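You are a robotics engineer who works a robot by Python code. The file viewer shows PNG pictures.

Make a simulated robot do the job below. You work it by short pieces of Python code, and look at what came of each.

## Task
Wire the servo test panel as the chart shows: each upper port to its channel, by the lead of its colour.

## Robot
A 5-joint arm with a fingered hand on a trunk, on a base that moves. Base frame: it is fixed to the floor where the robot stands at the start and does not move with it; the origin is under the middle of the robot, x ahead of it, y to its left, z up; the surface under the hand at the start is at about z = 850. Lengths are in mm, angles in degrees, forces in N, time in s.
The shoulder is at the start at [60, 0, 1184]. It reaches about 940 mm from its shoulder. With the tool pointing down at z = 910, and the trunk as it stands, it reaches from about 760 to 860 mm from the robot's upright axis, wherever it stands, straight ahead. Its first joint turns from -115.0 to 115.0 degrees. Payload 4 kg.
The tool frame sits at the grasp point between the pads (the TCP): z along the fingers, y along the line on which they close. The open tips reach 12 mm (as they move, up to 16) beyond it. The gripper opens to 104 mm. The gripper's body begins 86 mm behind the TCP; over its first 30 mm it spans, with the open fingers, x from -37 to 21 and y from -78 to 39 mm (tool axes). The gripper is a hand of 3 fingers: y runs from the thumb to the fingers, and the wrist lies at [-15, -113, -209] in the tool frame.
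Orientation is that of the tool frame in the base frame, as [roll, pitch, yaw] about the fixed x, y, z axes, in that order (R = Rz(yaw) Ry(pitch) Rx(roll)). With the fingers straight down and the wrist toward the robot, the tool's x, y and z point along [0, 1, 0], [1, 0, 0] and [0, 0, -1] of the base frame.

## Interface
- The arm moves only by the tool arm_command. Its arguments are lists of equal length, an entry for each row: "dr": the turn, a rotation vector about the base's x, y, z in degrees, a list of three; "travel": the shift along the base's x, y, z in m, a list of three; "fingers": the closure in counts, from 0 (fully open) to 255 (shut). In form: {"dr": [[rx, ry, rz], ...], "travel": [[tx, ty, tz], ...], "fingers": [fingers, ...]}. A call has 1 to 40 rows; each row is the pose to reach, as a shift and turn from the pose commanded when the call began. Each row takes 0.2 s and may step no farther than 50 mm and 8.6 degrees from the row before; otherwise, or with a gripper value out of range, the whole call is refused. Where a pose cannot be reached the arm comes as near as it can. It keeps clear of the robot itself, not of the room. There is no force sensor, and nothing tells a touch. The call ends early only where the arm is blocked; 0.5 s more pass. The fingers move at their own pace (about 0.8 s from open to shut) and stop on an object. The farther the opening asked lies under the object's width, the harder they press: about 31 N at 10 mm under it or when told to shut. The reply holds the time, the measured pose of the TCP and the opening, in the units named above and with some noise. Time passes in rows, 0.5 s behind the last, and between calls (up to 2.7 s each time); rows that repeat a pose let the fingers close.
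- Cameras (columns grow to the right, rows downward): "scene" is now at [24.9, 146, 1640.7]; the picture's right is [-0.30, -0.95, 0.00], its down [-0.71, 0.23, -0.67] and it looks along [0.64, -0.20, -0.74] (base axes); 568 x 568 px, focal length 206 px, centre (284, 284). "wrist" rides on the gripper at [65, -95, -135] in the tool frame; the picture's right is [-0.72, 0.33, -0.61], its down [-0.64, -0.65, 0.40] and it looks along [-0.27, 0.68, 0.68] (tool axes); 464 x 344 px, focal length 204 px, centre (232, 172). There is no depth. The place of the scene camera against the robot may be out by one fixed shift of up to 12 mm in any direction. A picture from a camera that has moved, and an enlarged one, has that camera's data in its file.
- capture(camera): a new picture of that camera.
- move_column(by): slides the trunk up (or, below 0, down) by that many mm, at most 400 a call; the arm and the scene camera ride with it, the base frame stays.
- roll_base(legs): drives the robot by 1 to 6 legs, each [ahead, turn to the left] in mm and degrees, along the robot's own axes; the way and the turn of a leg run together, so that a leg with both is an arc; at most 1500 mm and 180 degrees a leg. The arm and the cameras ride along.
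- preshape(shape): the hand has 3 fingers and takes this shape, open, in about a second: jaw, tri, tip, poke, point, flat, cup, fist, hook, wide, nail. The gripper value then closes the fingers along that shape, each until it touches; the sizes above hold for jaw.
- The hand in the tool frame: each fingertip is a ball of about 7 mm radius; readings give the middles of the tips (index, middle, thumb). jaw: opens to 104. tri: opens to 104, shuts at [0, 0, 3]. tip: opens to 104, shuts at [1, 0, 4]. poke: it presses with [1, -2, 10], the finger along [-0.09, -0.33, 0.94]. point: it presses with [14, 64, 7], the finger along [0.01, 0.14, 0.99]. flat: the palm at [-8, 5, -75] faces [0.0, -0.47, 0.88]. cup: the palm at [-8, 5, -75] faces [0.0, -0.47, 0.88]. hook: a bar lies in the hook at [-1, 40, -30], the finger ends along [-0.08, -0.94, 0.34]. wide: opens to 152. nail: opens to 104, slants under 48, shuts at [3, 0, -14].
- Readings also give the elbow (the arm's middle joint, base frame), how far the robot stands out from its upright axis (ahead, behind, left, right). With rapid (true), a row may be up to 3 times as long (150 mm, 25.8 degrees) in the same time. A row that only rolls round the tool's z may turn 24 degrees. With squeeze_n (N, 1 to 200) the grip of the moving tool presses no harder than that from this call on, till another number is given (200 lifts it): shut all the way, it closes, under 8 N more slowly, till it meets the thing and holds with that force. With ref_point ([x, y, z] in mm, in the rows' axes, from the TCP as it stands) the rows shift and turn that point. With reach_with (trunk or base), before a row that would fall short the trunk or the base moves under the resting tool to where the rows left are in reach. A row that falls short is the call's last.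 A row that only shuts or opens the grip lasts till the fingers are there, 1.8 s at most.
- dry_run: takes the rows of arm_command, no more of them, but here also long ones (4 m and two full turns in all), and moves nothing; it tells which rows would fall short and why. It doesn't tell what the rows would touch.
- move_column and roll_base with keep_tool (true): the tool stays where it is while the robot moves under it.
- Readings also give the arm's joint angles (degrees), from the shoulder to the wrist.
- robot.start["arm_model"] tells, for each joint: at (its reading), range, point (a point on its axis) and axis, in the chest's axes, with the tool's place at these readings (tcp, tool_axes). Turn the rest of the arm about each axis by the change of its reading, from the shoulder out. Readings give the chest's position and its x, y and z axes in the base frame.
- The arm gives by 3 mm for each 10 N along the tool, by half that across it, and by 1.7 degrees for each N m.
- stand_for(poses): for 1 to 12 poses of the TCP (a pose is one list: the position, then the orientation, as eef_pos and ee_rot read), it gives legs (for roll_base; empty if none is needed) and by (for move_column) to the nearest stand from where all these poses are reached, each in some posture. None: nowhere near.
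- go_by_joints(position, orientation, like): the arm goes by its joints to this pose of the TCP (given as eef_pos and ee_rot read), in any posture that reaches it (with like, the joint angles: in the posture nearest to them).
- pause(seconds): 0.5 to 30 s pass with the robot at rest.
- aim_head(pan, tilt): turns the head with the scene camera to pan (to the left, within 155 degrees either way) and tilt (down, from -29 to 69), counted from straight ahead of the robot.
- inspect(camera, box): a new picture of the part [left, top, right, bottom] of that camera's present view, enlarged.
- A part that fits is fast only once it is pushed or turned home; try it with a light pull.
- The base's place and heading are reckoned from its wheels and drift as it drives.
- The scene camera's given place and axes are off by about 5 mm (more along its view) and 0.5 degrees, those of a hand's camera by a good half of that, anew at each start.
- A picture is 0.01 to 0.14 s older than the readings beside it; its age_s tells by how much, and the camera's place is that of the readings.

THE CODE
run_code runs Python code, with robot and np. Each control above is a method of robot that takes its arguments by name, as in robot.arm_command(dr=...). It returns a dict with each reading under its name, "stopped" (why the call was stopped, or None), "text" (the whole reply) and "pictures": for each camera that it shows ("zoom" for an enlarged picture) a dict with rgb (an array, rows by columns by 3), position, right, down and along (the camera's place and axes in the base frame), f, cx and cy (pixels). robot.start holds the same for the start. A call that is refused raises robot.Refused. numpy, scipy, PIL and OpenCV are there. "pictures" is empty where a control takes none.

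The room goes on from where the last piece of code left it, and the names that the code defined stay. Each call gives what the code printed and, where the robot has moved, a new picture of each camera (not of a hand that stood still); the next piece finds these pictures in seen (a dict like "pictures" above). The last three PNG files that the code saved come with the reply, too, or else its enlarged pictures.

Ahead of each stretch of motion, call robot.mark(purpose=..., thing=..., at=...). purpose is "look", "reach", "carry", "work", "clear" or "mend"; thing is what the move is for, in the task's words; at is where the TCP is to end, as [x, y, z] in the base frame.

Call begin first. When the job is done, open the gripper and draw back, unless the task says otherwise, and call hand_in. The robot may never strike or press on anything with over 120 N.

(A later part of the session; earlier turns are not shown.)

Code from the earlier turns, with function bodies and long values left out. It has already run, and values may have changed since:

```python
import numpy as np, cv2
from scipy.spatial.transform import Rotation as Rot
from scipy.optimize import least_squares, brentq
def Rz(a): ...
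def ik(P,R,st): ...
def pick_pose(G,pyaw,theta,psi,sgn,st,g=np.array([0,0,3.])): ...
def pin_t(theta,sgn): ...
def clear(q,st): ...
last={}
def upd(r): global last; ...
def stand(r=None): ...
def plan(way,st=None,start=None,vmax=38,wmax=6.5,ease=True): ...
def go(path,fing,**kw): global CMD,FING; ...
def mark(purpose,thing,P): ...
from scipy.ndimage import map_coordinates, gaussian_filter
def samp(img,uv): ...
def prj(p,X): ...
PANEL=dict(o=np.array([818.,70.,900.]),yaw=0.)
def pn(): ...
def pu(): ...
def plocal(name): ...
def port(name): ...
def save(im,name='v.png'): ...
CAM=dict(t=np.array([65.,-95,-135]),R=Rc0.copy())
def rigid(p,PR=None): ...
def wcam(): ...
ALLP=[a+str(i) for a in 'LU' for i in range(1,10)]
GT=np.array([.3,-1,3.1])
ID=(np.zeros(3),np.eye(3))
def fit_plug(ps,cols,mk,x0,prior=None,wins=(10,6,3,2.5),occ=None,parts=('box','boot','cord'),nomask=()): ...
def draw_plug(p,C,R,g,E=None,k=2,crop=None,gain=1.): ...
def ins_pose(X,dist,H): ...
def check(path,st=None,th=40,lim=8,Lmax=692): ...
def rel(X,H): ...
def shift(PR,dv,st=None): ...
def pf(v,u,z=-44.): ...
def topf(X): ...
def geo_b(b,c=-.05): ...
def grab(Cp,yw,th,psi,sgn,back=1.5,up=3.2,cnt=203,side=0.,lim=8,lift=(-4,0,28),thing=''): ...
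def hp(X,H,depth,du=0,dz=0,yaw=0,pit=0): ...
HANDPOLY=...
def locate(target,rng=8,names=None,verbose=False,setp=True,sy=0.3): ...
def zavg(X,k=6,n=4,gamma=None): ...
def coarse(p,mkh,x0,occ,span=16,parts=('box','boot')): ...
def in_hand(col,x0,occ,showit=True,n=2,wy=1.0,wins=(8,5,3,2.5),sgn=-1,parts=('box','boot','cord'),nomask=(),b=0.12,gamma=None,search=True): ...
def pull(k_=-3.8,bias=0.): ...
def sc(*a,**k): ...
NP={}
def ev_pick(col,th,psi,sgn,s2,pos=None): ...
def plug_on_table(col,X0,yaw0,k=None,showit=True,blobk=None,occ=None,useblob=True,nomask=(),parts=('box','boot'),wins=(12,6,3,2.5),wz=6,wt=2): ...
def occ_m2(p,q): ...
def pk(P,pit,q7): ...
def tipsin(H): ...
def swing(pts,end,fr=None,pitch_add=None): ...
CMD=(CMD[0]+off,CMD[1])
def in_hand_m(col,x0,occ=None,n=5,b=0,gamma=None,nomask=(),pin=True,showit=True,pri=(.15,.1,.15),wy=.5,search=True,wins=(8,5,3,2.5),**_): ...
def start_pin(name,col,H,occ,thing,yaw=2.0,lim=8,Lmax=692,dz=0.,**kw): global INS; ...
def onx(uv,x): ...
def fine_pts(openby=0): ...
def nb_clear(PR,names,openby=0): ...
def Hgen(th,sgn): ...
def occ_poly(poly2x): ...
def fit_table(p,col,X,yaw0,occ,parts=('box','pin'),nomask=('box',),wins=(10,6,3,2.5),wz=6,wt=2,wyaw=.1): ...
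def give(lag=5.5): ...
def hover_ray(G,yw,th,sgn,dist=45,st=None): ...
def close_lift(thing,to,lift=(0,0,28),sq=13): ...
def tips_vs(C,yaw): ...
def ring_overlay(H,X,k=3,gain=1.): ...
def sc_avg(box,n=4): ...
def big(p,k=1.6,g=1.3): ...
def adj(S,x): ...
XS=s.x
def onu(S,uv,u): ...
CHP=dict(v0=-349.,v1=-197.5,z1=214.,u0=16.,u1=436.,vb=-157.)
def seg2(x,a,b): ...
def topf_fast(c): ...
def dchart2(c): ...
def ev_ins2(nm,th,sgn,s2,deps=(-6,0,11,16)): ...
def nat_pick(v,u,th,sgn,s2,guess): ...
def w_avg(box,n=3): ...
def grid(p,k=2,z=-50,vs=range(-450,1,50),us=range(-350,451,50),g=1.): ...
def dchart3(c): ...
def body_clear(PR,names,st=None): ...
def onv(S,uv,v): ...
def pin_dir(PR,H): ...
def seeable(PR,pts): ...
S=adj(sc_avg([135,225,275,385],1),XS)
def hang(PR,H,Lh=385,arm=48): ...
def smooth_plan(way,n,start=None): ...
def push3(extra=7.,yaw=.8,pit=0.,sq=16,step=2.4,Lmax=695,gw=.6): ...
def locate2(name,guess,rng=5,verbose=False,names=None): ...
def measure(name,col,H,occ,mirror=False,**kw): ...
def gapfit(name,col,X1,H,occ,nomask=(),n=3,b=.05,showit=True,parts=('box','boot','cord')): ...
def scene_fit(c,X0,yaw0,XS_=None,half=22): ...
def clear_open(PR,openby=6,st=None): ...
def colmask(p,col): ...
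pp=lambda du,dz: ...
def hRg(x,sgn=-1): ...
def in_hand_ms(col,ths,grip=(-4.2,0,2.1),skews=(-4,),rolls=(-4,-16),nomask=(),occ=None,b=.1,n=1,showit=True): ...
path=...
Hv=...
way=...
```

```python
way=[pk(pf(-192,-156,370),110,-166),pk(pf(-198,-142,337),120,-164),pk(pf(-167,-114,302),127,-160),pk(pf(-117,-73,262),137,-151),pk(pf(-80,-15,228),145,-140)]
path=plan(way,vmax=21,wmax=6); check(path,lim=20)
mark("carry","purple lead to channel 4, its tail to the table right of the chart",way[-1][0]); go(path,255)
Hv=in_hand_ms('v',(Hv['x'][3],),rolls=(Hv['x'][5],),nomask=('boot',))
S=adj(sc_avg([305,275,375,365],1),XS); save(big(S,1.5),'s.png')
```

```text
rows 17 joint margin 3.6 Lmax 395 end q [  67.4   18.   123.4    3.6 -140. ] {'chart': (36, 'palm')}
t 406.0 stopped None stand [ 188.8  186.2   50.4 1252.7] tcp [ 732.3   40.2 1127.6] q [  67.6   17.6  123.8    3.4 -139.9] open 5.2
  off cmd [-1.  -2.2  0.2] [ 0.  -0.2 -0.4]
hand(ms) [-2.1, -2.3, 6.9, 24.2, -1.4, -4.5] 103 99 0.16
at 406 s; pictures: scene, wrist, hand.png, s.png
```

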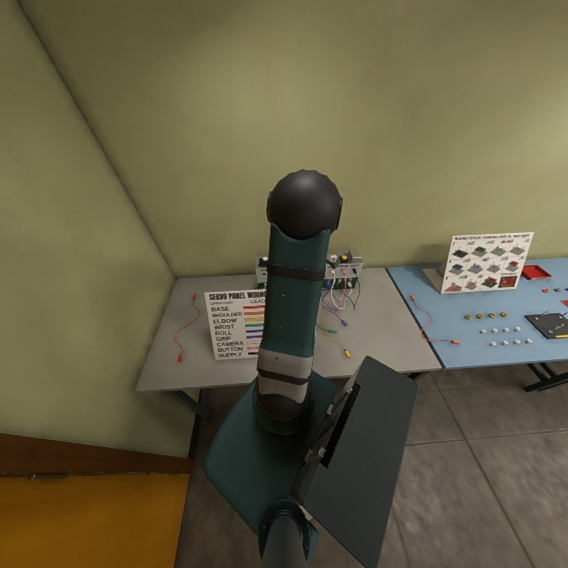

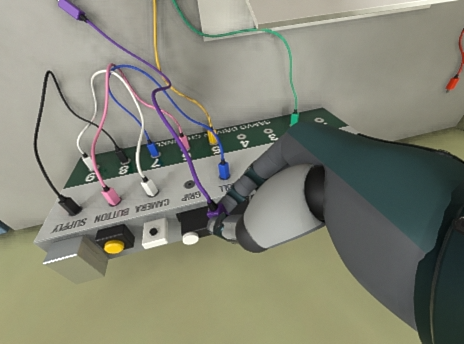

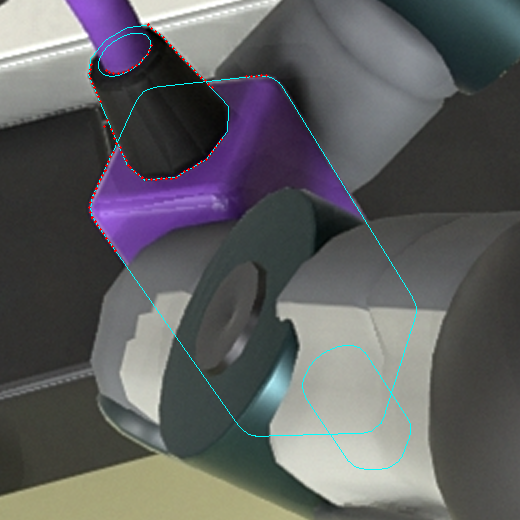

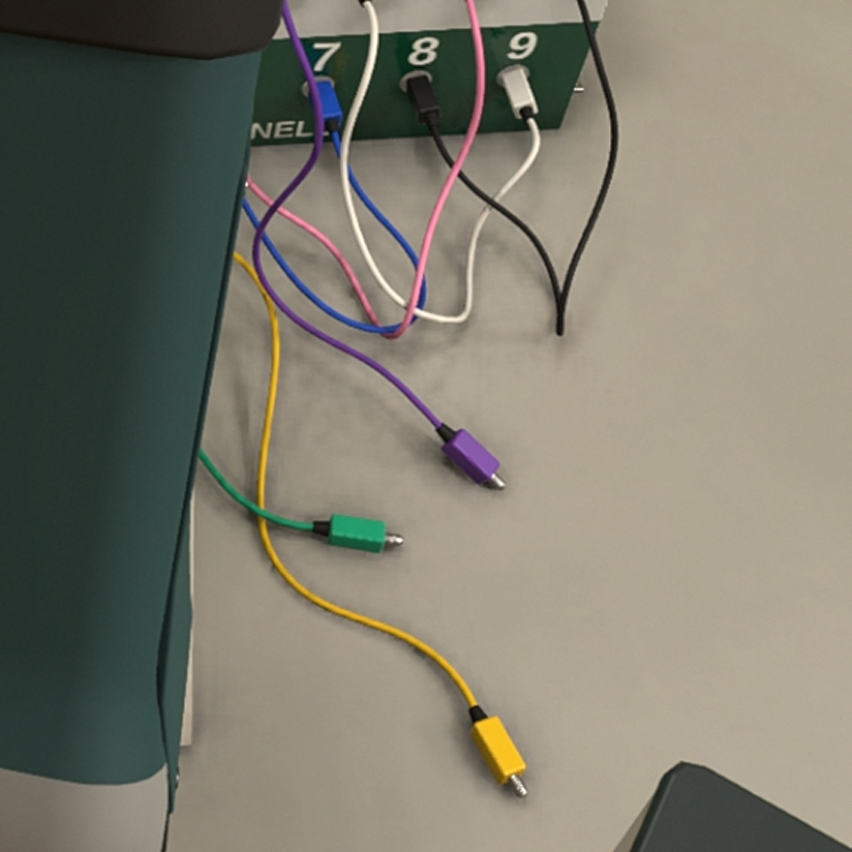

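```python
X=port('L4'); end=ins_pose(X,9,Hv); above=ins_pose(X+pu()*10+[0,0,65],15,Hv)
way=swing([pf(-60,52,172)],above,fr=[.6])+[above,end]
path=plan(way,vmax=24,wmax=5); check(path,lim=8); print([body_clear(PR,['U5'])['U5'] for PR in path[3::2]])
mark("carry","purple plug to channel 4",end[0]); go(path,255)
locate('L4',rng=8,verbose=True)
Hv=in_hand('v',Hv['x'],occ_m2,n=4,nomask=('boot',),b=.08); rel(port('L4'),Hv); tipsin(Hv)
```

```text
rows 14 joint margin 24.3 Lmax 503 end q [  58.3   53.3  100.2    8.2 -113.9] {'chart': (12, 'cam'), 'panel': (32, 'mid'), 'table': (39, 'finger')}
[((96, 'finger'), (95, 'finger')), ((82, 'finger'), (81, 'finger')), ((60, 'thumb'), (60, 'thumb')), ((53, 'thumb'), (53, 'thumb')), ((59, 'thumb'), (56, 'thumb')), ((63, 'thumb'), (56, 'thumb'))]
t 409.3 stopped None stand [ 188.7  186.3   50.4 1252.7] tcp [775.1 116.  903.5] q [  58.5   52.8  100.8    8.  -113.7] open 5.2
  off cmd [-2.3 -1.2  1.6] [-0.   0.1 -0.3]
L4 [235.8 240.8] [814.16, 109.21, 895.43] r 7.80 sc 0.24 inl 7 False
L5 [185.  278.3] [813.55, 57.78, 896.28] r 9.24 sc 0.48 inl 45 False
L6 [128.6 320. ] [812.85, -0.46, 893.4] r 8.07 sc 0.43 inl 16 False
locate L4  [814.19, 111.5, 899.41, 0.0, 0.0, -0.69] moved [0.0, 0.0, 0.0] sd [10.0, 10.0, 10.0] res -1.0
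hand [-2.01, -2.08, 7.58, 25.63, -4.34, -5.28] 113 107 0.16 tip [-22.68, -3.82, 17.5] ym -0.6
tip rel socket [-8.83, -1.57, -0.29] dir err [-3.1, 1.0]
tips in plug frame [array([-5.5, 10.7,  3.5]), array([-4.2, -9.7,  1.6])]
at 409 s; pictures: scene, wrist, hand.png
```

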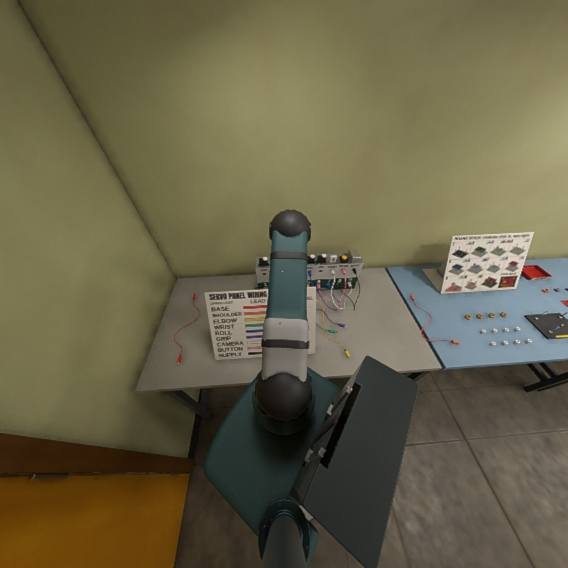

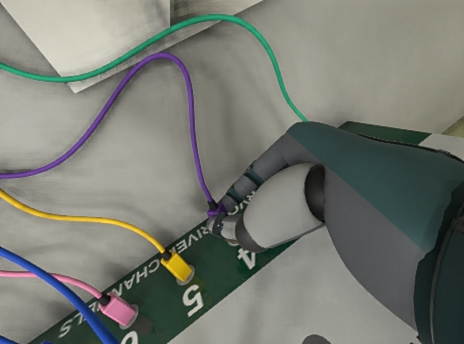

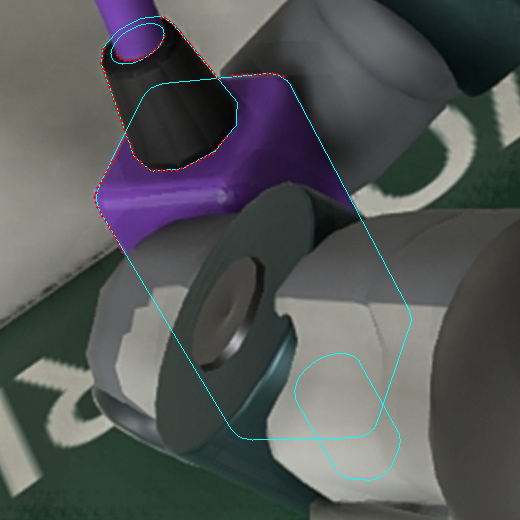

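```python
def arc_pts(p,nm,X,win=2.5):
    img=p['rgb'].astype(float); th=np.linspace(0,2*np.pi,120,endpoint=False); r=np.arange(9.09-win-1.2,9.09+win+1.2,.05); e1=pu(); e2=np.array([0,0,1.])
    Q=X+r[None,:,None]*(np.cos(th)[:,None,None]*e1+np.sin(th)[:,None,None]*e2); uv=prj(p,Q); v=samp(img,uv); L=nm[0]=='L'; out=[]
    for i in range(len(th)):
        if uv[i].min()<1 or uv[i,:,0].max()>463 or uv[i,:,1].max()>343:
            ok=(uv[i].min(1)>1)&(uv[i,:,0]<463)&(uv[i,:,1]<343)
        else: ok=np.ones(len(r),bool)
        g=v[i,:,0]; dv=np.gradient(gaussian_filter(g,4))*(-1 if L else 1); dv[:24]=0; dv[-24:]=0; j=dv.argmax()
        if j<20 or not ok[j-18:j+18].all(): continue
        a,b=v[i,j-18:j-8].mean(0),v[i,j+8:j+18].mean(0); neutral=(a.max()-a.min())<.2*a.max()
        good=(neutral and a[0]>1.5*b[0] and b[1]>1.15*b[0]) if L else (neutral and b.mean()>1.35*a.mean() and (b.max()-b.min())<.2*b.max())
        if good and v[i,j-18:j-8,0].std()<8:
            w=np.clip((g[j-12:j+13]-b[0])/(a[0]-b[0]),0,1); jj=j-12+w.sum()-.5; out.append(prj(p,X+np.interp(jj,np.arange(len(r)),r)*(np.cos(th[i])*e1+np.sin(th[i])*e2)))
    return np.array(out).reshape(-1,2)
def locate_arcs(target,guess=(0,0,0),names=None,setp=False,showit=False,wins=(3.,1.5,.8),sy=.15):
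    W=wcam(); Lt=plocal(target); P00=port(target); x=np.r_[P00+Rz(PANEL['yaw'])@np.array(guess,float),0,0,PANEL['yaw']]; pics={}
    Rp=lambda x:Rz(x[5])@Rot.from_rotvec([x[3],x[4],0],degrees=True).as_matrix(); PX=lambda x,nm:x[:3]+Rp(x)@(plocal(nm)-Lt)
    for nm in names or ALLP:
        X=PX(x,nm); d=(X-W['position'])@W['along']
        if d<30: continue
        uv=prj(W,X); m=9*204/d
        if not(-m<uv[0]<464+m and -m<uv[1]<344+m) or cv2.pointPolygonTest(HANDPOLY,tuple(map(float,uv)),True)>m*.8: continue
        pics[nm]=zavg(X,float(np.clip(d/34,2,6)),2)
    for w in wins:
        E={nm:arc_pts(p,nm,PX(x,nm),w) for nm,p in pics.items()}; E={k:v for k,v in E.items() if len(v)>=6}
        def res(x):
            o=[]; R=Rp(x)
            for nm,e in E.items():
                p=pics[nm]; X=PX(x,nm); d=p['along']+np.outer((e[:,0]-p['cx'])/p['f'],p['right'])+np.outer((e[:,1]-p['cy'])/p['f'],p['down'])
                t=((X-p['position'])@R[:,0])/(d@R[:,0]); o.append(np.linalg.norm(p['position']+d*t[:,None]-X,axis=1)-9.07)
            return np.concatenate(o)
        fs=max(.1,w/8)
        s=least_squares(lambda x:np.r_[np.sign(res(x))*fs*np.sqrt(np.log1p((res(x)/fs)**2))/.25,x[3:5]/.2,(x[5]-PANEL['yaw'])/sy,(x[:3]-P00)/8],x); x=s.x
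    r=res(x); sd=np.sqrt(np.diag(np.linalg.inv(s.jac.T@s.jac)))
    print('arcs',target,{k:len(v) for k,v in E.items()},x.round(2).tolist(),'moved',(x[:3]-P00).round(2).tolist(),'sd',sd[:3].round(2).tolist(),'inl %d/%d'%((abs(r)<.2).sum(),len(r)))
    if showit:
        ims=[]; a=np.linspace(0,2*np.pi,60)
        for nm in list(pics)[:4]:
            p=pics[nm]; im=np.ascontiguousarray(np.clip(p['rgb']*1.3,0,255).astype(np.uint8)); Q=PX(x,nm)+9.07*(np.cos(a)[:,None]*pu()+np.sin(a)[:,None]*np.array([0,0,1.]))
            cv2.polylines(im,[np.round(prj(p,Q)).astype(np.int32)],True,(0,255,255),1)
            for q in E.get(nm,[]): cv2.circle(im,tuple(int(a_) for a_ in q),1,(255,0,0),-1)
            ims.append(im)
        while len(ims)<4: ims.append(ims[0]*0)
        save(np.concatenate([np.concatenate(ims[:2],1),np.concatenate(ims[2:],1)]),'arcs.png')
    if setp: PANEL['o']=x[:3]-Rz(PANEL['yaw'])@Lt
    return x[:3]
X=locate_arcs('L4',showit=True); rel(X,Hv)
```

```text
arcs L4 {'L4': 31, 'L5': 72, 'L6': 63} [811.23, 113.92, 899.14, 0.03, 0.05, -0.66] moved [-2.96, 2.42, -0.28] sd [0.26, 0.08, 0.27] inl 140/166
tip rel socket [-5.83, -3.95, -0.01] dir err [-3.1, 1.0]
at 409 s; pictures: arcs.png
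```

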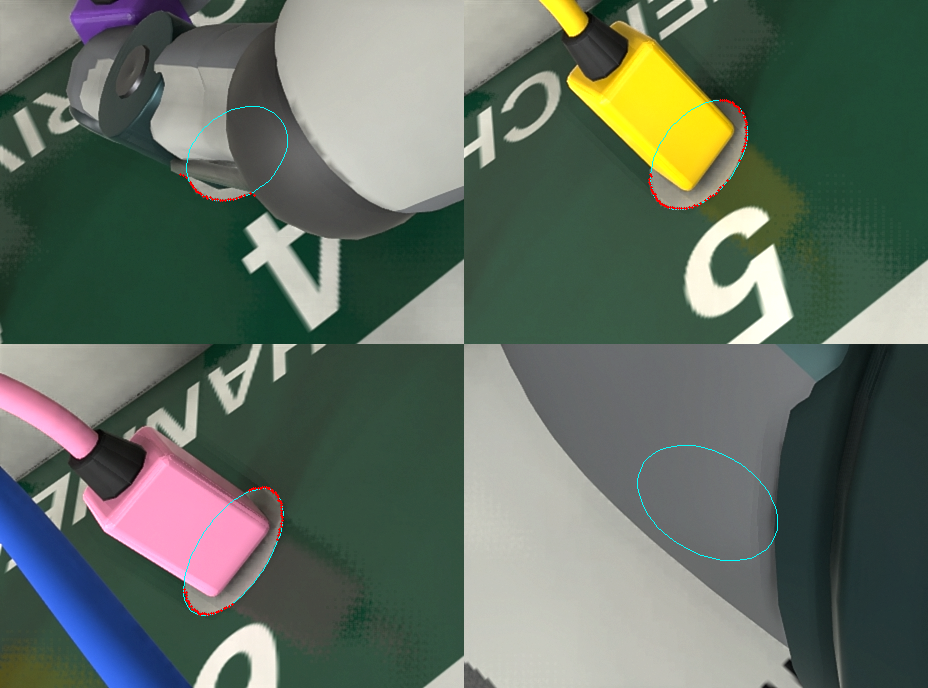

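```python
X=locate_arcs('L4',guess=(-3,2.4,-.3),setp=True,wins=(1.5,.8)); rel(X,Hv)
def measure(name,col,H,occ,mirror=False,**kw):
    g=(CMD[0]+CMD[1]@H['tip']-port(name))@pn(); guess=(float(np.clip((g-10)*.7 if g>11 else (1.5 if 4<g<7 else -1),-2,5)),0,-.5)
    X=locate_arcs(name,guess); H2=in_hand_m(col,H['x'],occ,**kw) if mirror else in_hand(col,H['x'],occ,**kw); r_=rel(X,H2); return X,H2,r_
start_pin('L4','v',Hv,occ_m2,"purple plug into channel 4",yaw=.3,lim=5,n=4,nomask=('boot',),b=.08); tipsin(INS['H'])
```

```text
arcs L4 {'L4': 30, 'L5': 71, 'L6': 62, 'U4': 35} [811.88, 113.63, 898.37, -0.06, -0.03, -0.66] moved [-2.31, 2.13, -1.04] sd [0.18, 0.06, 0.16] inl 162/198
tip rel socket [-6.5, -3.66, 0.76] dir err [-3.1, 1.0]
rows 2 joint margin 47.8 Lmax 524 end q [  57.9   55.4   95.    12.1 -117. ] {'chart': (35, 'fore'), 'panel': (10, 'thumb'), 'servos': (24, 'flange'), 'table': (39, 'finger')}
t 411.0 stopped None stand [ 188.2  186.3   50.4 1252.7] tcp [786.9 118.2 902. ] q [  58.2   54.1   97.8   10.6 -117.1] open 6.3
  off cmd [-3.3 -0.7  0.4] [ 0.1  0.1 -0.2]
arcs L4 {'L4': 27, 'L5': 71, 'L6': 63, 'U4': 31} [813.16, 113.88, 899.43, -0.01, 0.02, -0.73] moved [1.27, 0.25, 1.06] sd [0.2, 0.07, 0.17] inl 151/192
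hand [-0.28, -2.37, 6.05, 24.19, -4.25, -0.75] 132 124 0.21 tip [-21.2, -4.08, 15.45] ym -1.2
tip rel socket [3.03, 0.12, 0.11] dir err [1.4, 1.0]
  lag [1.3 0.3 1.1] tips [1.4, 7.4, 3.4] [1.9, -10.3, 4.0]
tips in plug frame [array([-3.3,  9.5,  1.9]), array([-2.2, -8.1,  0.9])]
at 411 s; pictures: scene, wrist, hand.png
```

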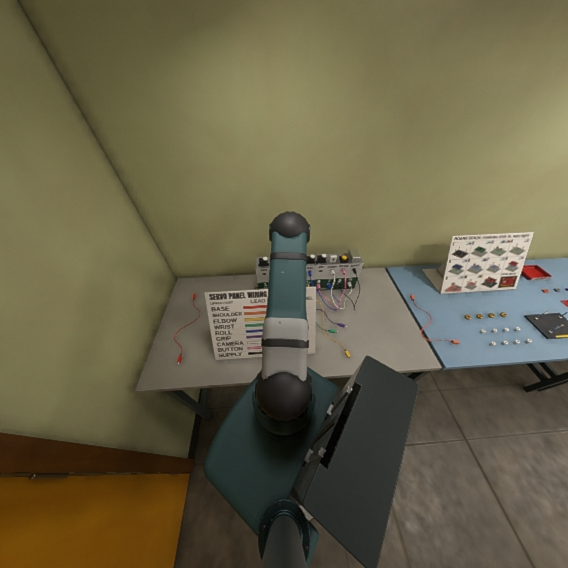

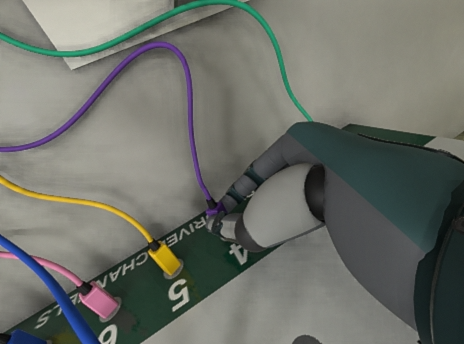

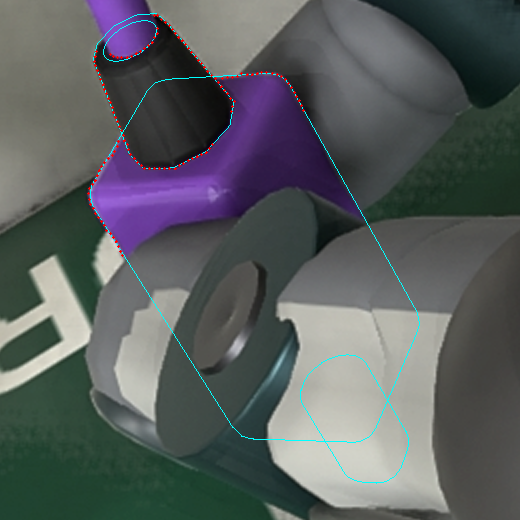

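```python
push3(extra=7.0,yaw=.5,sq=15,gw=.3); tipsin(INS['H']); gapfit('L4','v',INS['X1'],INS['H'],occ_m2,b=.06,nomask=('boot',))
```

```text
rows 5 joint margin 51.2 Lmax 529 end q [  57.9   55.6   93.8   14.  -116.1] {'panel': (9, 'mid'), 'servos': (20, 'flange'), 'table': (39, 'finger')}
t 412.7 stopped None stand [ 188.1  186.2   50.4 1252.1] tcp [795.1 118.6 901.6] q [  58.    55.3   94.3   14.4 -115.7] open 4.9
  off cmd [-7.9 -0.3 -0.1] [ 0.1  0.3 -0.5]
arcs L4 {'L1': 47, 'L4': 6, 'L5': 75, 'L6': 61, 'L7': 10, 'U4': 52} [817.53, 113.11, 899.07, -0.14, -0.29, -0.44] moved [5.65, -0.52, 0.7] sd [0.05, 0.04, 0.06] inl 214/251
hand [1.28, -2.21, 5.57, 24.81, -4.55, -0.85] 144 135 0.21 tip [-19.54, -4.03, 15.19] ym -1.2
tip rel socket [9.72, 0.15, -0.15] dir err [-0.1, -0.2]
  lag [ 5.7 -0.5  0.7] tips [1.4, 7.4, 3.4] [3.6, -10.4, 2.9]
tips in plug frame [array([-1.8,  9.5,  2.1]), array([-2.6, -8.4,  1.3])]
gapfit L4 gap 0.49 lat [0.05, 0.02] yaw -0.4 pitch(up) -0.6 143 130 0.23
at 413 s; pictures: scene, wrist, hand.png
```

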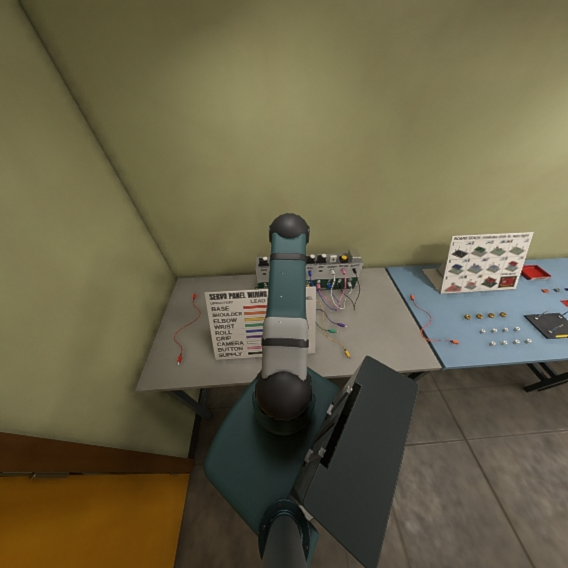

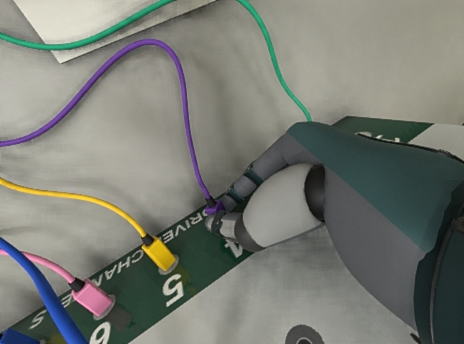

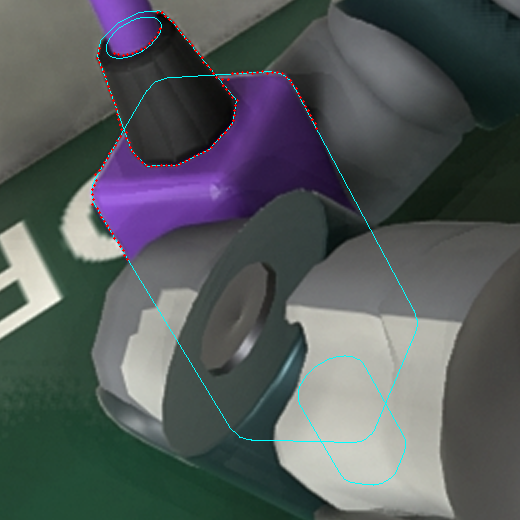

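```python
ok=pull(k_=-3.5); gapfit('L4','v',INS['X1'],INS['H'],occ_m2,b=.06,nomask=('boot',))
vt=scene_fit('v',pf(-215,-150),230); gg=scene_fit('g',pf(*NP['gt'][0]),255); yy=scene_fit('y',pf(*NP['y'][0]),195)
off=NP['y'][0]-yy[0]; print('offset by yellow',off,NP['y'][1]-yy[1]); NP['vt']=(vt[0]+off,vt[1]); NP['gt']=(gg[0]+off,gg[1])
save(np.concatenate([vt[2],gg[2]],1),'a.png')
for th in (22,28,34,44): print(th,ev_pick('vt',th,0,-1,stand()),'| M',ev_pick('vt',th,0,1,stand()))
```

```text
t 413.9 stopped None stand [ 189.8  185.4   50.4 1252.3] tcp [791.8 117.8 902.4] q [  58.1   54.7   95.8   13.  -115.9] open 4.5
  off cmd [-2.  -1.4  1.2] [ 0.1 -0.1 -0.3]
arcs L4 {'L4': 8, 'L5': 71, 'L6': 63, 'L7': 8, 'U4': 48} [811.88, 114.2, 898.43, -0.08, 0.02, -0.7] moved [-0.0, 0.57, 0.06] sd [0.21, 0.07, 0.19] inl 169/198
hand [-1.91, -2.32, 6.56, 23.83, -3.54, -3.26] 118 104 0.29 tip [-22.91, -3.75, 15.84] ym -1.4
tip rel socket [9.54, 0.35, 0.24] dir err [1.3, -0.2]
  lag [-0.   0.6  0.1] tips [1.4, 7.4, 3.4] [0.3, -10.9, 2.8]
HOLDS
gapfit L4 gap 0.60 lat [0.0, 0.02] yaw 1.0 pitch(up) -1.0 116 97 0.36
v [-222.7 -132.4  -43.7] 246.7 81 80
g [-251.1  -83.2  -43.7] 255.3 81 81
y [-362.9 -121.1  -43.7] 194.8 96 95
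offset by yellow [-1.6  1.6] -1.7637349261286488
22 vt mis  11.3 L 388 mar  22 chart (-4, 'cam') | M vt mis -38.4 L 642 mar  26 panel (39, 'fore')
28 vt mis  17.4 L 383 mar  21 chart (-1, 'cam') | M vt mis -43.6 L 657 mar  24 panel (26, 'fore')
34 vt mis  22.6 L 377 mar  20 chart (2, 'cam') | M vt mis -48.0 L 674 mar  17 panel (14, 'fore')
44 vt mis  29.5 L 372 mar  19 chart (5, 'cam') | M vt mis -53.9 L 703 mar  -3 panel (-2, 'fore')
at 414 s; pictures: scene, wrist, hand.png, a.png
```

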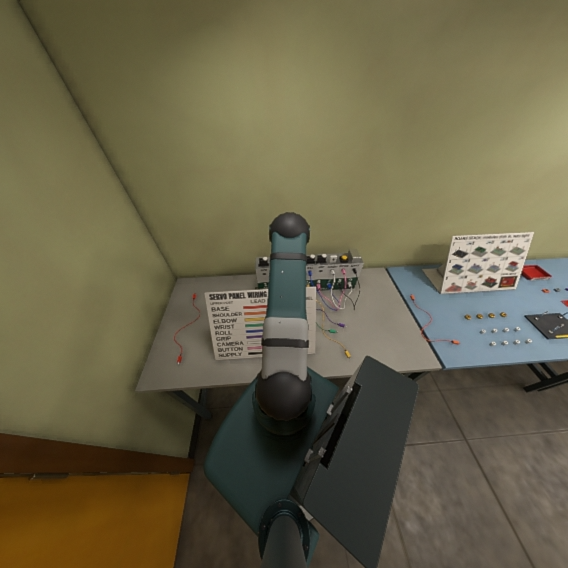

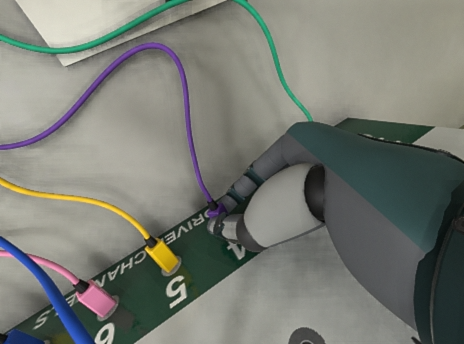

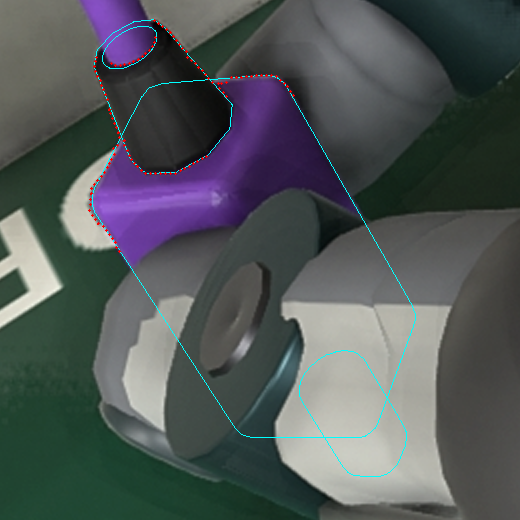

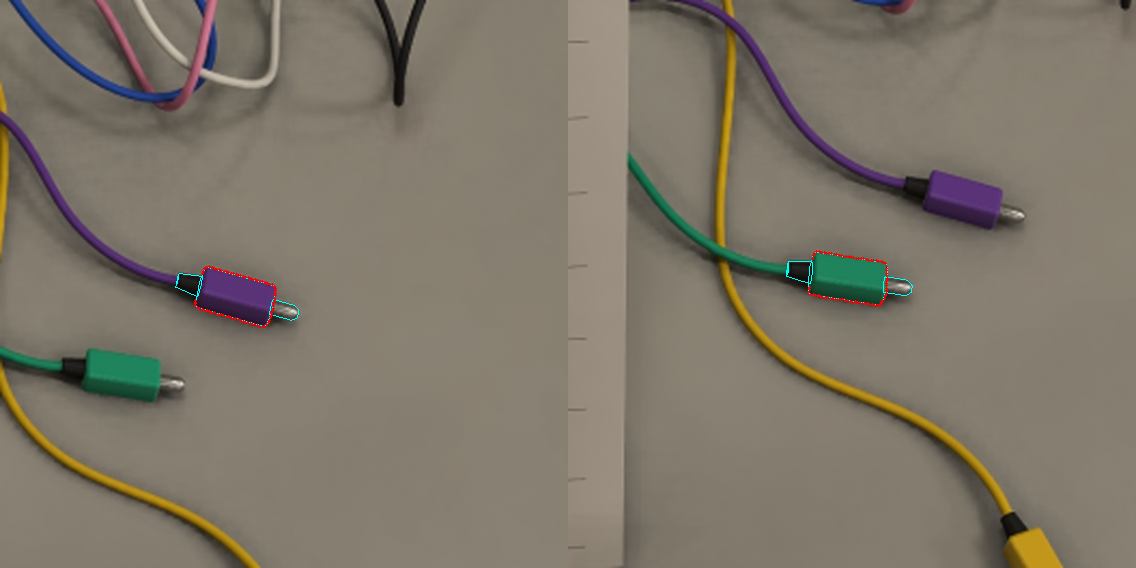

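```python
(v,u),yw=NP['vt']; yw+=PANEL['yaw']; print(v,u,yw)
for th in (-2,2,6,10,14): print(th,ev_pick('vt',th,0,-1,stand()),ik(*pick_pose(pf(v,u,-41),yw,th,0,-1,stand(),GT)[:2],stand())[0])
for dv,du in ((-8,-25),(-10,-35),(-15,-45)):
    print(dv,du,[ev_pick('vt',th,0,-1,stand(),((v+dv,u+du),yw)) for th in (26,30)])
print(ev_ins2('U6',26,-1,stand()),nb_clear(hp(port('U6'),Hgen(26,-1),10),['U5','U7']))
```

```text
-224.381151551863 -130.74014600895748 246.03210926727596
-2 vt mis -20.9 L 398 mar  19 chart (9, 'cam') [ 92.7  54.1 122.8 -33.9   3.3]
2 vt mis -15.1 L 399 mar  20 chart (5, 'cam') [ 92.1  54.  122.6 -33.6  -3.3]
6 vt mis  -9.3 L 399 mar  20 chart (1, 'cam') [ 91.6  54.  122.6 -34.   -9.9]
10 vt mis  -3.7 L 397 mar  21 chart (-3, 'cam') [ 91.   54.1 122.9 -35.1 -16.3]
14 vt mis   1.7 L 395 mar  22 chart (-5, 'cam') [ 90.5  54.3 123.4 -36.9 -22.5]
-8 -25 ["vt mis  13.2 L 393 mar  20 chart (14, 'cam')", "vt mis  17.0 L 390 mar  20 chart (14, 'cam')"]
-10 -35 ["vt mis  12.2 L 398 mar  19 chart (21, 'cam')", "vt mis  15.9 L 394 mar  19 chart (21, 'cam')"]
-15 -45 ["vt mis  10.9 L 401 mar  18 chart (30, 'cam')", "vt mis  14.7 L 397 mar  18 chart (29, 'cam')"]
U6 L516 m43 ch(59, 'cam') pa(12, 'mid') {'U5': (-1, 0), 'U7': (37, 48)}
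at 414 s; pictures: none, as the robot has not moved
```

```python
CHP['u1']=437.
G=pf(v,u,-44); hov=pick_pose(G+pu()*-8+[0,0,42],yw,1,0,-1,stand(),GT)[:2]
a=shift(CMD,pn()*.8); b=shift(a,-a[1][:,2]*18+pn()*4)
way=swing([pf(-42,85,90),pf(-58,55,200),pf(-110,-70,275),pf(-205,-160,180),pf(-222,-150,70)],hov,fr=[0,.03,.25,.75,.95],pitch_add=[6,8,5,0,0])+[hov]
path=[a,a]+plan([b]+way,start=a,vmax=40,wmax=7.6)
print([clear(ik(*PR,stand())[0],stand())['chart'][0] for PR in path]); print([body_clear(PR,['U5'])['U5'][0][0] for PR in path[:10]]); check(path,lim=12)
mark("clear","purple plug",path[4][0]); go(path[:5],194)
o_=PANEL['o'].copy(); locate('L4'); save(sc('L4','v',roll=None,nomask=('boot',)),'seat.png'); PANEL['o']=o_
mark("reach","purple lead's free plug",hov[0]); go(path[5:],198)
Cv,yv=plug_on_table('v',G,yw,nomask=('boot',))
```

```text
[49, 49, 53, 36, 46, 71, 93, 97, 102, 108, 109, 113, 118, 121, 124, 127, 130, 134, 138, 142, 136, 124, 112, 99, 81, 62, 46, 30, 20, 16]
[56, 56, 62, 62, 67, 80, 101, 115, 127, 139]
rows 30 joint margin 18.7 Lmax 523 end q [ 93.   47.3 124.9 -29.2  -1.7] {'chart': (16, 'cam'), 'panel': (13, 'mid'), 'servos': (24, 'flange'), 'table': (39, 'finger')}
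t 416.3 stopped None stand [ 189.5  185.3   50.4 1252.2] tcp [768.1 144.  990.7] q [  55.7   41.9  100.4   27.  -116.1] open 25.0
  off cmd [-2.  -0.1  1.3] [ 0.  -0.2 -0.1]
locate L4 U4U5 [811.97, 112.97, 898.14, -0.01, 0.0, -0.77] moved [0.08, -0.66, -0.23] sd [0.54, 0.38, 0.34] res 0.1
seat L4 v gap 0.36 [-0.0, 0.0, 0.7, 0.1, -47.2] 192 183
t 421.7 stopped None stand [ 189.6  185.3   50.4 1252.3] tcp [584.3 -80.1 900.7] q [ 93.4  47.1 124.8 -28.9  -2. ] open 23.5
  off cmd [-1.4 -1.9  1.2] [-0.1  0.2 -0. ]
plug v [585.73, -66.71, 245.84, 0.4, 0.02, -0.57] 161 159 0.22 panel frame [-224.  -128.   -43.6]
at 422 s; pictures: scene, wrist, seat.png, plug.png
```

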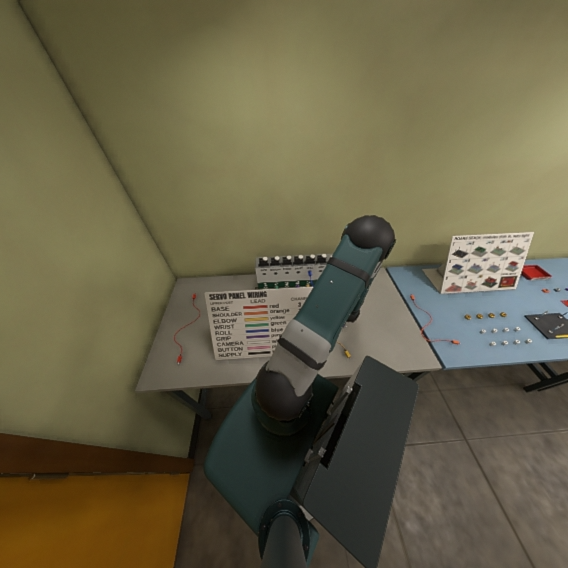

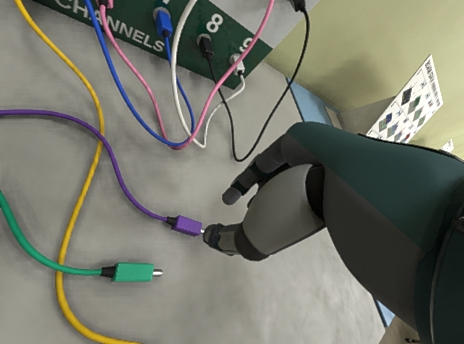

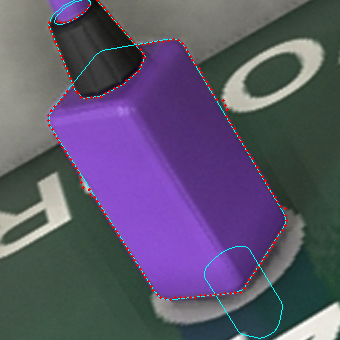

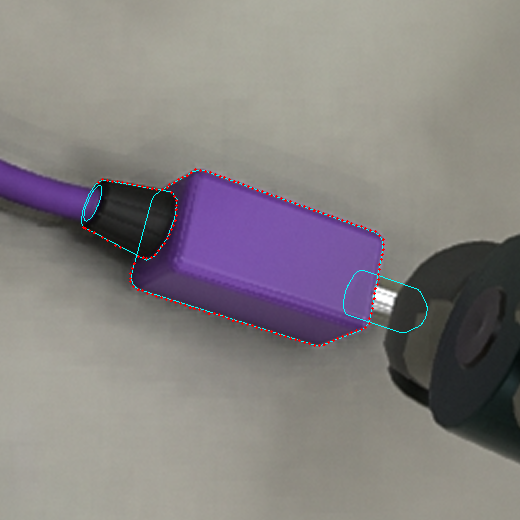

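```python
for th in (-2,0,2):
    for back in (0,2):
        Gg=Cv+Rz(yv)@np.array([-back,0,2.3]); P,R,m=pick_pose(Gg,yv,th,0,-1,stand(),GT)
        print(th,back,round(m,1),[clear(ik(*pick_pose(Gg+[0,0,dz],yv,th,0,-1,stand(),GT)[:2],stand())[0],stand())['chart'] for dz in (0,8,16)],topf(P+R@CAM['t']))
S=adj(sc_avg([280,265,340,335],2),XS); im=np.ascontiguousarray(big(S,1.4,1.5).astype(np.uint8)); c=CMD[0]+CMD[1]@np.array([68,-102,-142.])
cv2.circle(im,tuple((prj(S,c)*1.4).astype(int).tolist()),int(22*S['f']*1.4/((c-S['position'])@S['along'])),(255,0,0),1); save(im,'s.png')
Cg2,yg2=plug_on_table('g',pf(*NP['gt'][0]),255,showit=False); NP['gt']=(topf(Cg2)[:2],yg2-PANEL['yaw'])
```

```text
-2 0 -20.5 [(7, 'cam'), (7, 'cam'), (7, 'cam')] [-249.6  -22.7   96.9]
-2 2 -20.2 [(5, 'cam'), (5, 'cam'), (5, 'cam')] [-249.2  -21.    96.9]
0 0 -17.5 [(5, 'cam'), (5, 'cam'), (5, 'cam')] [-251.8  -20.6   94.8]
0 2 -17.3 [(3, 'cam'), (3, 'cam'), (3, 'cam')] [-251.4  -18.8   94.8]
2 0 -14.6 [(3, 'cam'), (3, 'cam'), (3, 'cam')] [-254.3  -18.4   92.5]
2 2 -14.4 [(1, 'cam'), (1, 'cam'), (1, 'cam')] [-254.   -16.7   92.5]
plug g [557.96, -17.37, 254.7, 0.27, -0.06, 1.19] 171 168 0.25 panel frame [-252.3  -79.   -43.7]
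at 422 s; pictures: s.png
```

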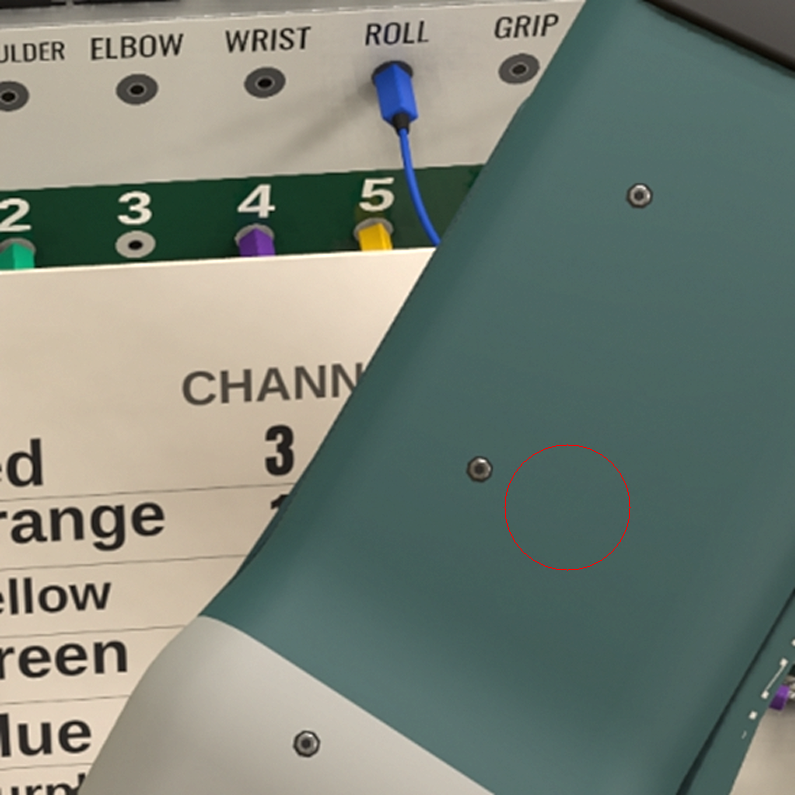

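```python
CHP['u0']=18.5
grab(Cv,yv,0,0,-1,back=2.8,up=2.2,cnt=198,lim=3,thing="purple lead's free plug")
R2=Rz(yv); tp_=[(R2.T@(CMD[0]+CMD[1]@np.array(t)-Cv)).round(1) for t in (last['fingertips'][0],last['fingertips'][2])]; print(tp_)
assert all(abs(t[0]+2.8)<9 and abs(abs(t[1])-18.5)<4 for t in tp_)
Cin=CMD[1].T@(Cv-CMD[0]); print(Cin)
go([CMD],255,squeeze_n=12); print(last['fingertips'])
Hv=in_hand('v',np.r_[Cin[0],-.7,Cin[2],0,0,0],occ_m2,n=3,nomask=('boot',),b=.06); tipsin(Hv)
```

```text
mis -17.2
rows 6 joint margin 19.3 Lmax 397 end q [ 91.8  54.  123.  -34.   -0. ] {'chart': (5, 'cam'), 'table': (14, 'finger')}
t 423.4 stopped None stand [ 189.4  185.3   50.4 1252.3] tcp [585.  -64.9 862.1] q [ 92.1  53.6 123.1 -33.6  -0.4] open 23.5
  off cmd [-2.5  0.1  2. ] [-0.2  0.1  0.1]
[[-0.3, 19.1, 3.8], [-9.5, -3.6, -46.6], [0.3, -20.3, 3.0]]
[array([ 3.7, 19. ,  1.5]), array([ -8.5, -18.4,   2.3])]
[-2.4 -0.2  5.3]
t 424.1 stopped None stand [ 189.4  185.3   50.4 1252.3] tcp [585.4 -65.7 861.7] q [ 92.1  53.5 123.2 -33.7  -0.4] open 6.5
  off cmd [-2.  -0.7  1.6] [-0.2  0.1  0.1]
[[1.1, 13.4, 5.7], [-9.5, -3.6, -46.6], [0.0, -13.1, 4.2]]
hand [-7.35, 0.87, 13.32, -1.24, -4.65, -1.0] 64 34 0.91 tip [-30.27, -1.0, 12.83] ym 0.5
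tips in plug frame [array([-9.3, 11.7,  8. ]), array([ -6. , -14.7,   9. ])]
at 424 s; pictures: scene, wrist, tips.png, hand.png
```

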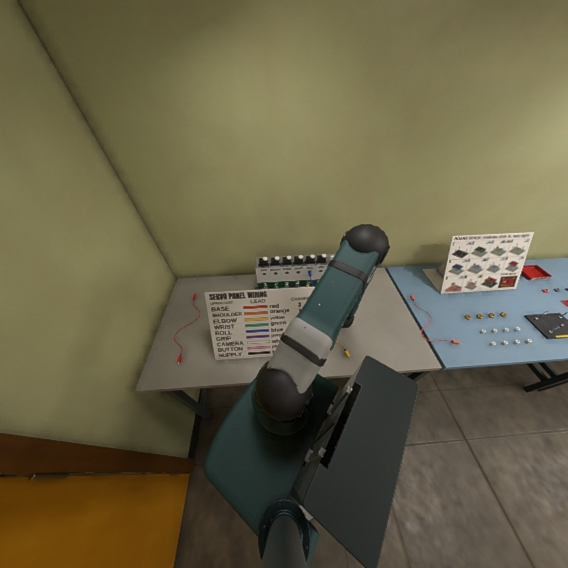

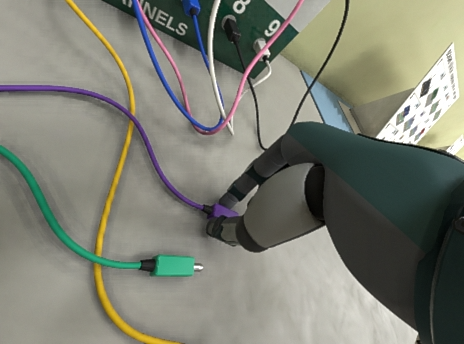

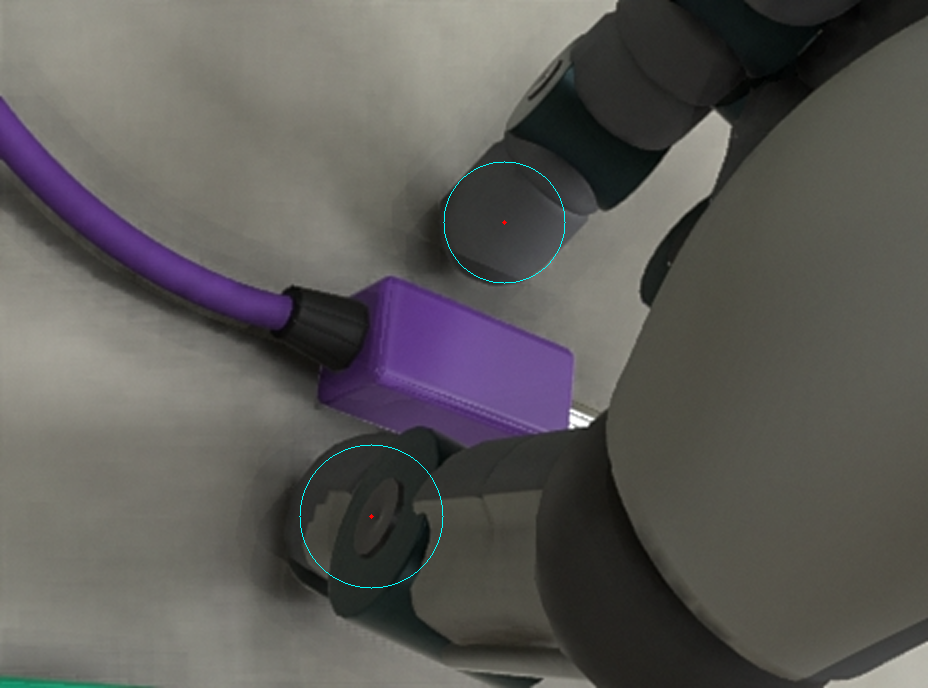

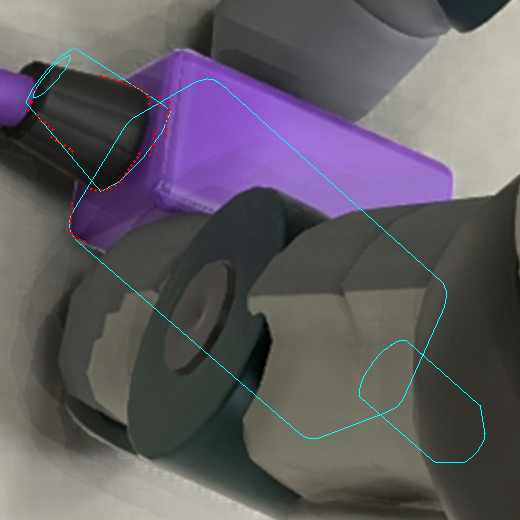

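```python
G0=CMD[0]+CMD[1]@GT; dirv=Rz(252)@np.array([1.,0,0])
pp=lambda s,th,dz:pick_pose(G0+dirv*s+[0,0,dz],yv,th,0,-1,stand(),GT)[:2]
path=[pp(2,0,.3),pp(9,1,.5),pp(18,3,.5),pp(26,6,.5)]; check(path,lim=3)
mark("carry","purple lead's second plug to GRIP",port('U6')-pn()*45); go(path,255); print(last['fingertips'])
Hv=in_hand_ms('v',(4,),grip=(-2.8,0,2),skews=(-16,-6,2),rolls=(0,),nomask=('boot',),b=.06,n=2); tipsin(Hv); print(pin_dir(CMD,Hv))
```

```text
rows 4 joint margin 18.2 Lmax 406 end q [ 93.8  54.2 121.2 -32.8  -9.9] {'chart': (7, 'cam'), 'table': (14, 'finger')}
t 425.4 stopped None stand [ 189.4  185.7   50.4 1252.3] tcp [578.3 -89.4 861.7] q [ 94.   53.7 121.3 -32.1  -9.9] open 7.3
  off cmd [-1.3  0.   1.1] [ 0.2  0.2 -0.2]
[[0.6, 10.1, 3.3], [-8.3, -2.7, -56.8], [1.2, -11.3, 2.8]]
hand(ms) [-2.3, 0.7, 7.0, 5.0, 10.9, -3.9] 131 117 0.22
tips in plug frame [array([-1.4,  9.6,  4.1]), array([ -6.1, -11.3,   3.1])]
(245, 1, np.float64(1.0))
at 425 s; pictures: scene, wrist, hand.png
```

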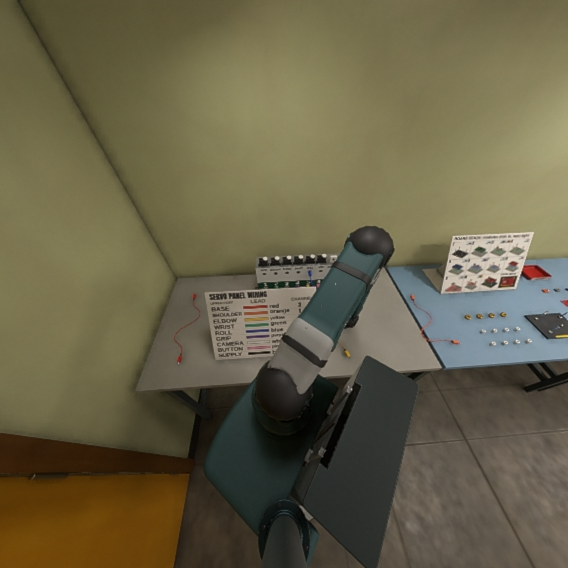

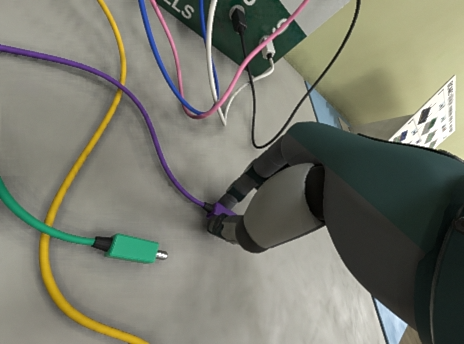

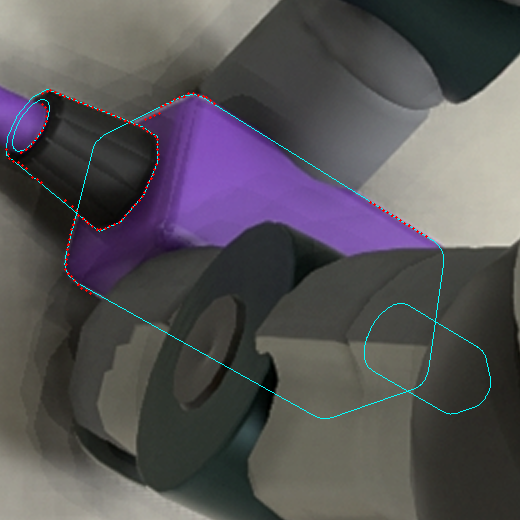

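```python
print(topf(CMD[0]+CMD[1]@Hv['C']))
path=[pp(28+i*1.3,th,0.1) for i,th in enumerate((9.5,13.5,17.5,21.5,25.5,29,31))]; check(path,lim=8)
mark("carry","purple lead's second plug to GRIP",port('U6')-pn()*45); go(path,255); print(last['fingertips'])
Hv=in_hand_ms('v',(20,28),grip=(-3.5,0,3),skews=(0,8),rolls=(-3,),nomask=('boot',),b=.06,n=2); tipsin(Hv); print(pin_dir(CMD,Hv))
```

```text
[-230.9 -153.7  -44.5]
rows 7 joint margin 18.4 Lmax 406 end q [ 92.   57.6 124.2 -48.7 -45. ] {'chart': (16, 'cam'), 'table': (11, 'finger')}
t 427.2 stopped None stand [ 189.4  185.5   50.4 1252.3] tcp [575.2 -98.5 862.9] q [ 92.2  57.  124.5 -48.  -45. ] open 7.3
  off cmd [-1.8 -1.5  3. ] [ 0.   0.2 -0.2]
[[0.6, 10.1, 3.3], [-8.7, -2.0, -59.5], [1.2, -11.3, 2.8]]
hand(ms) [-1.7, 1.1, 7.8, 23.2, 5.4, -2.1] 133 122 0.25
tips in plug frame [array([-3. ,  9.2,  3.6]), array([ -5.7, -12. ,   3. ])]
(268, 8, np.float64(0.99))
at 427 s; pictures: scene, wrist, hand.png
```

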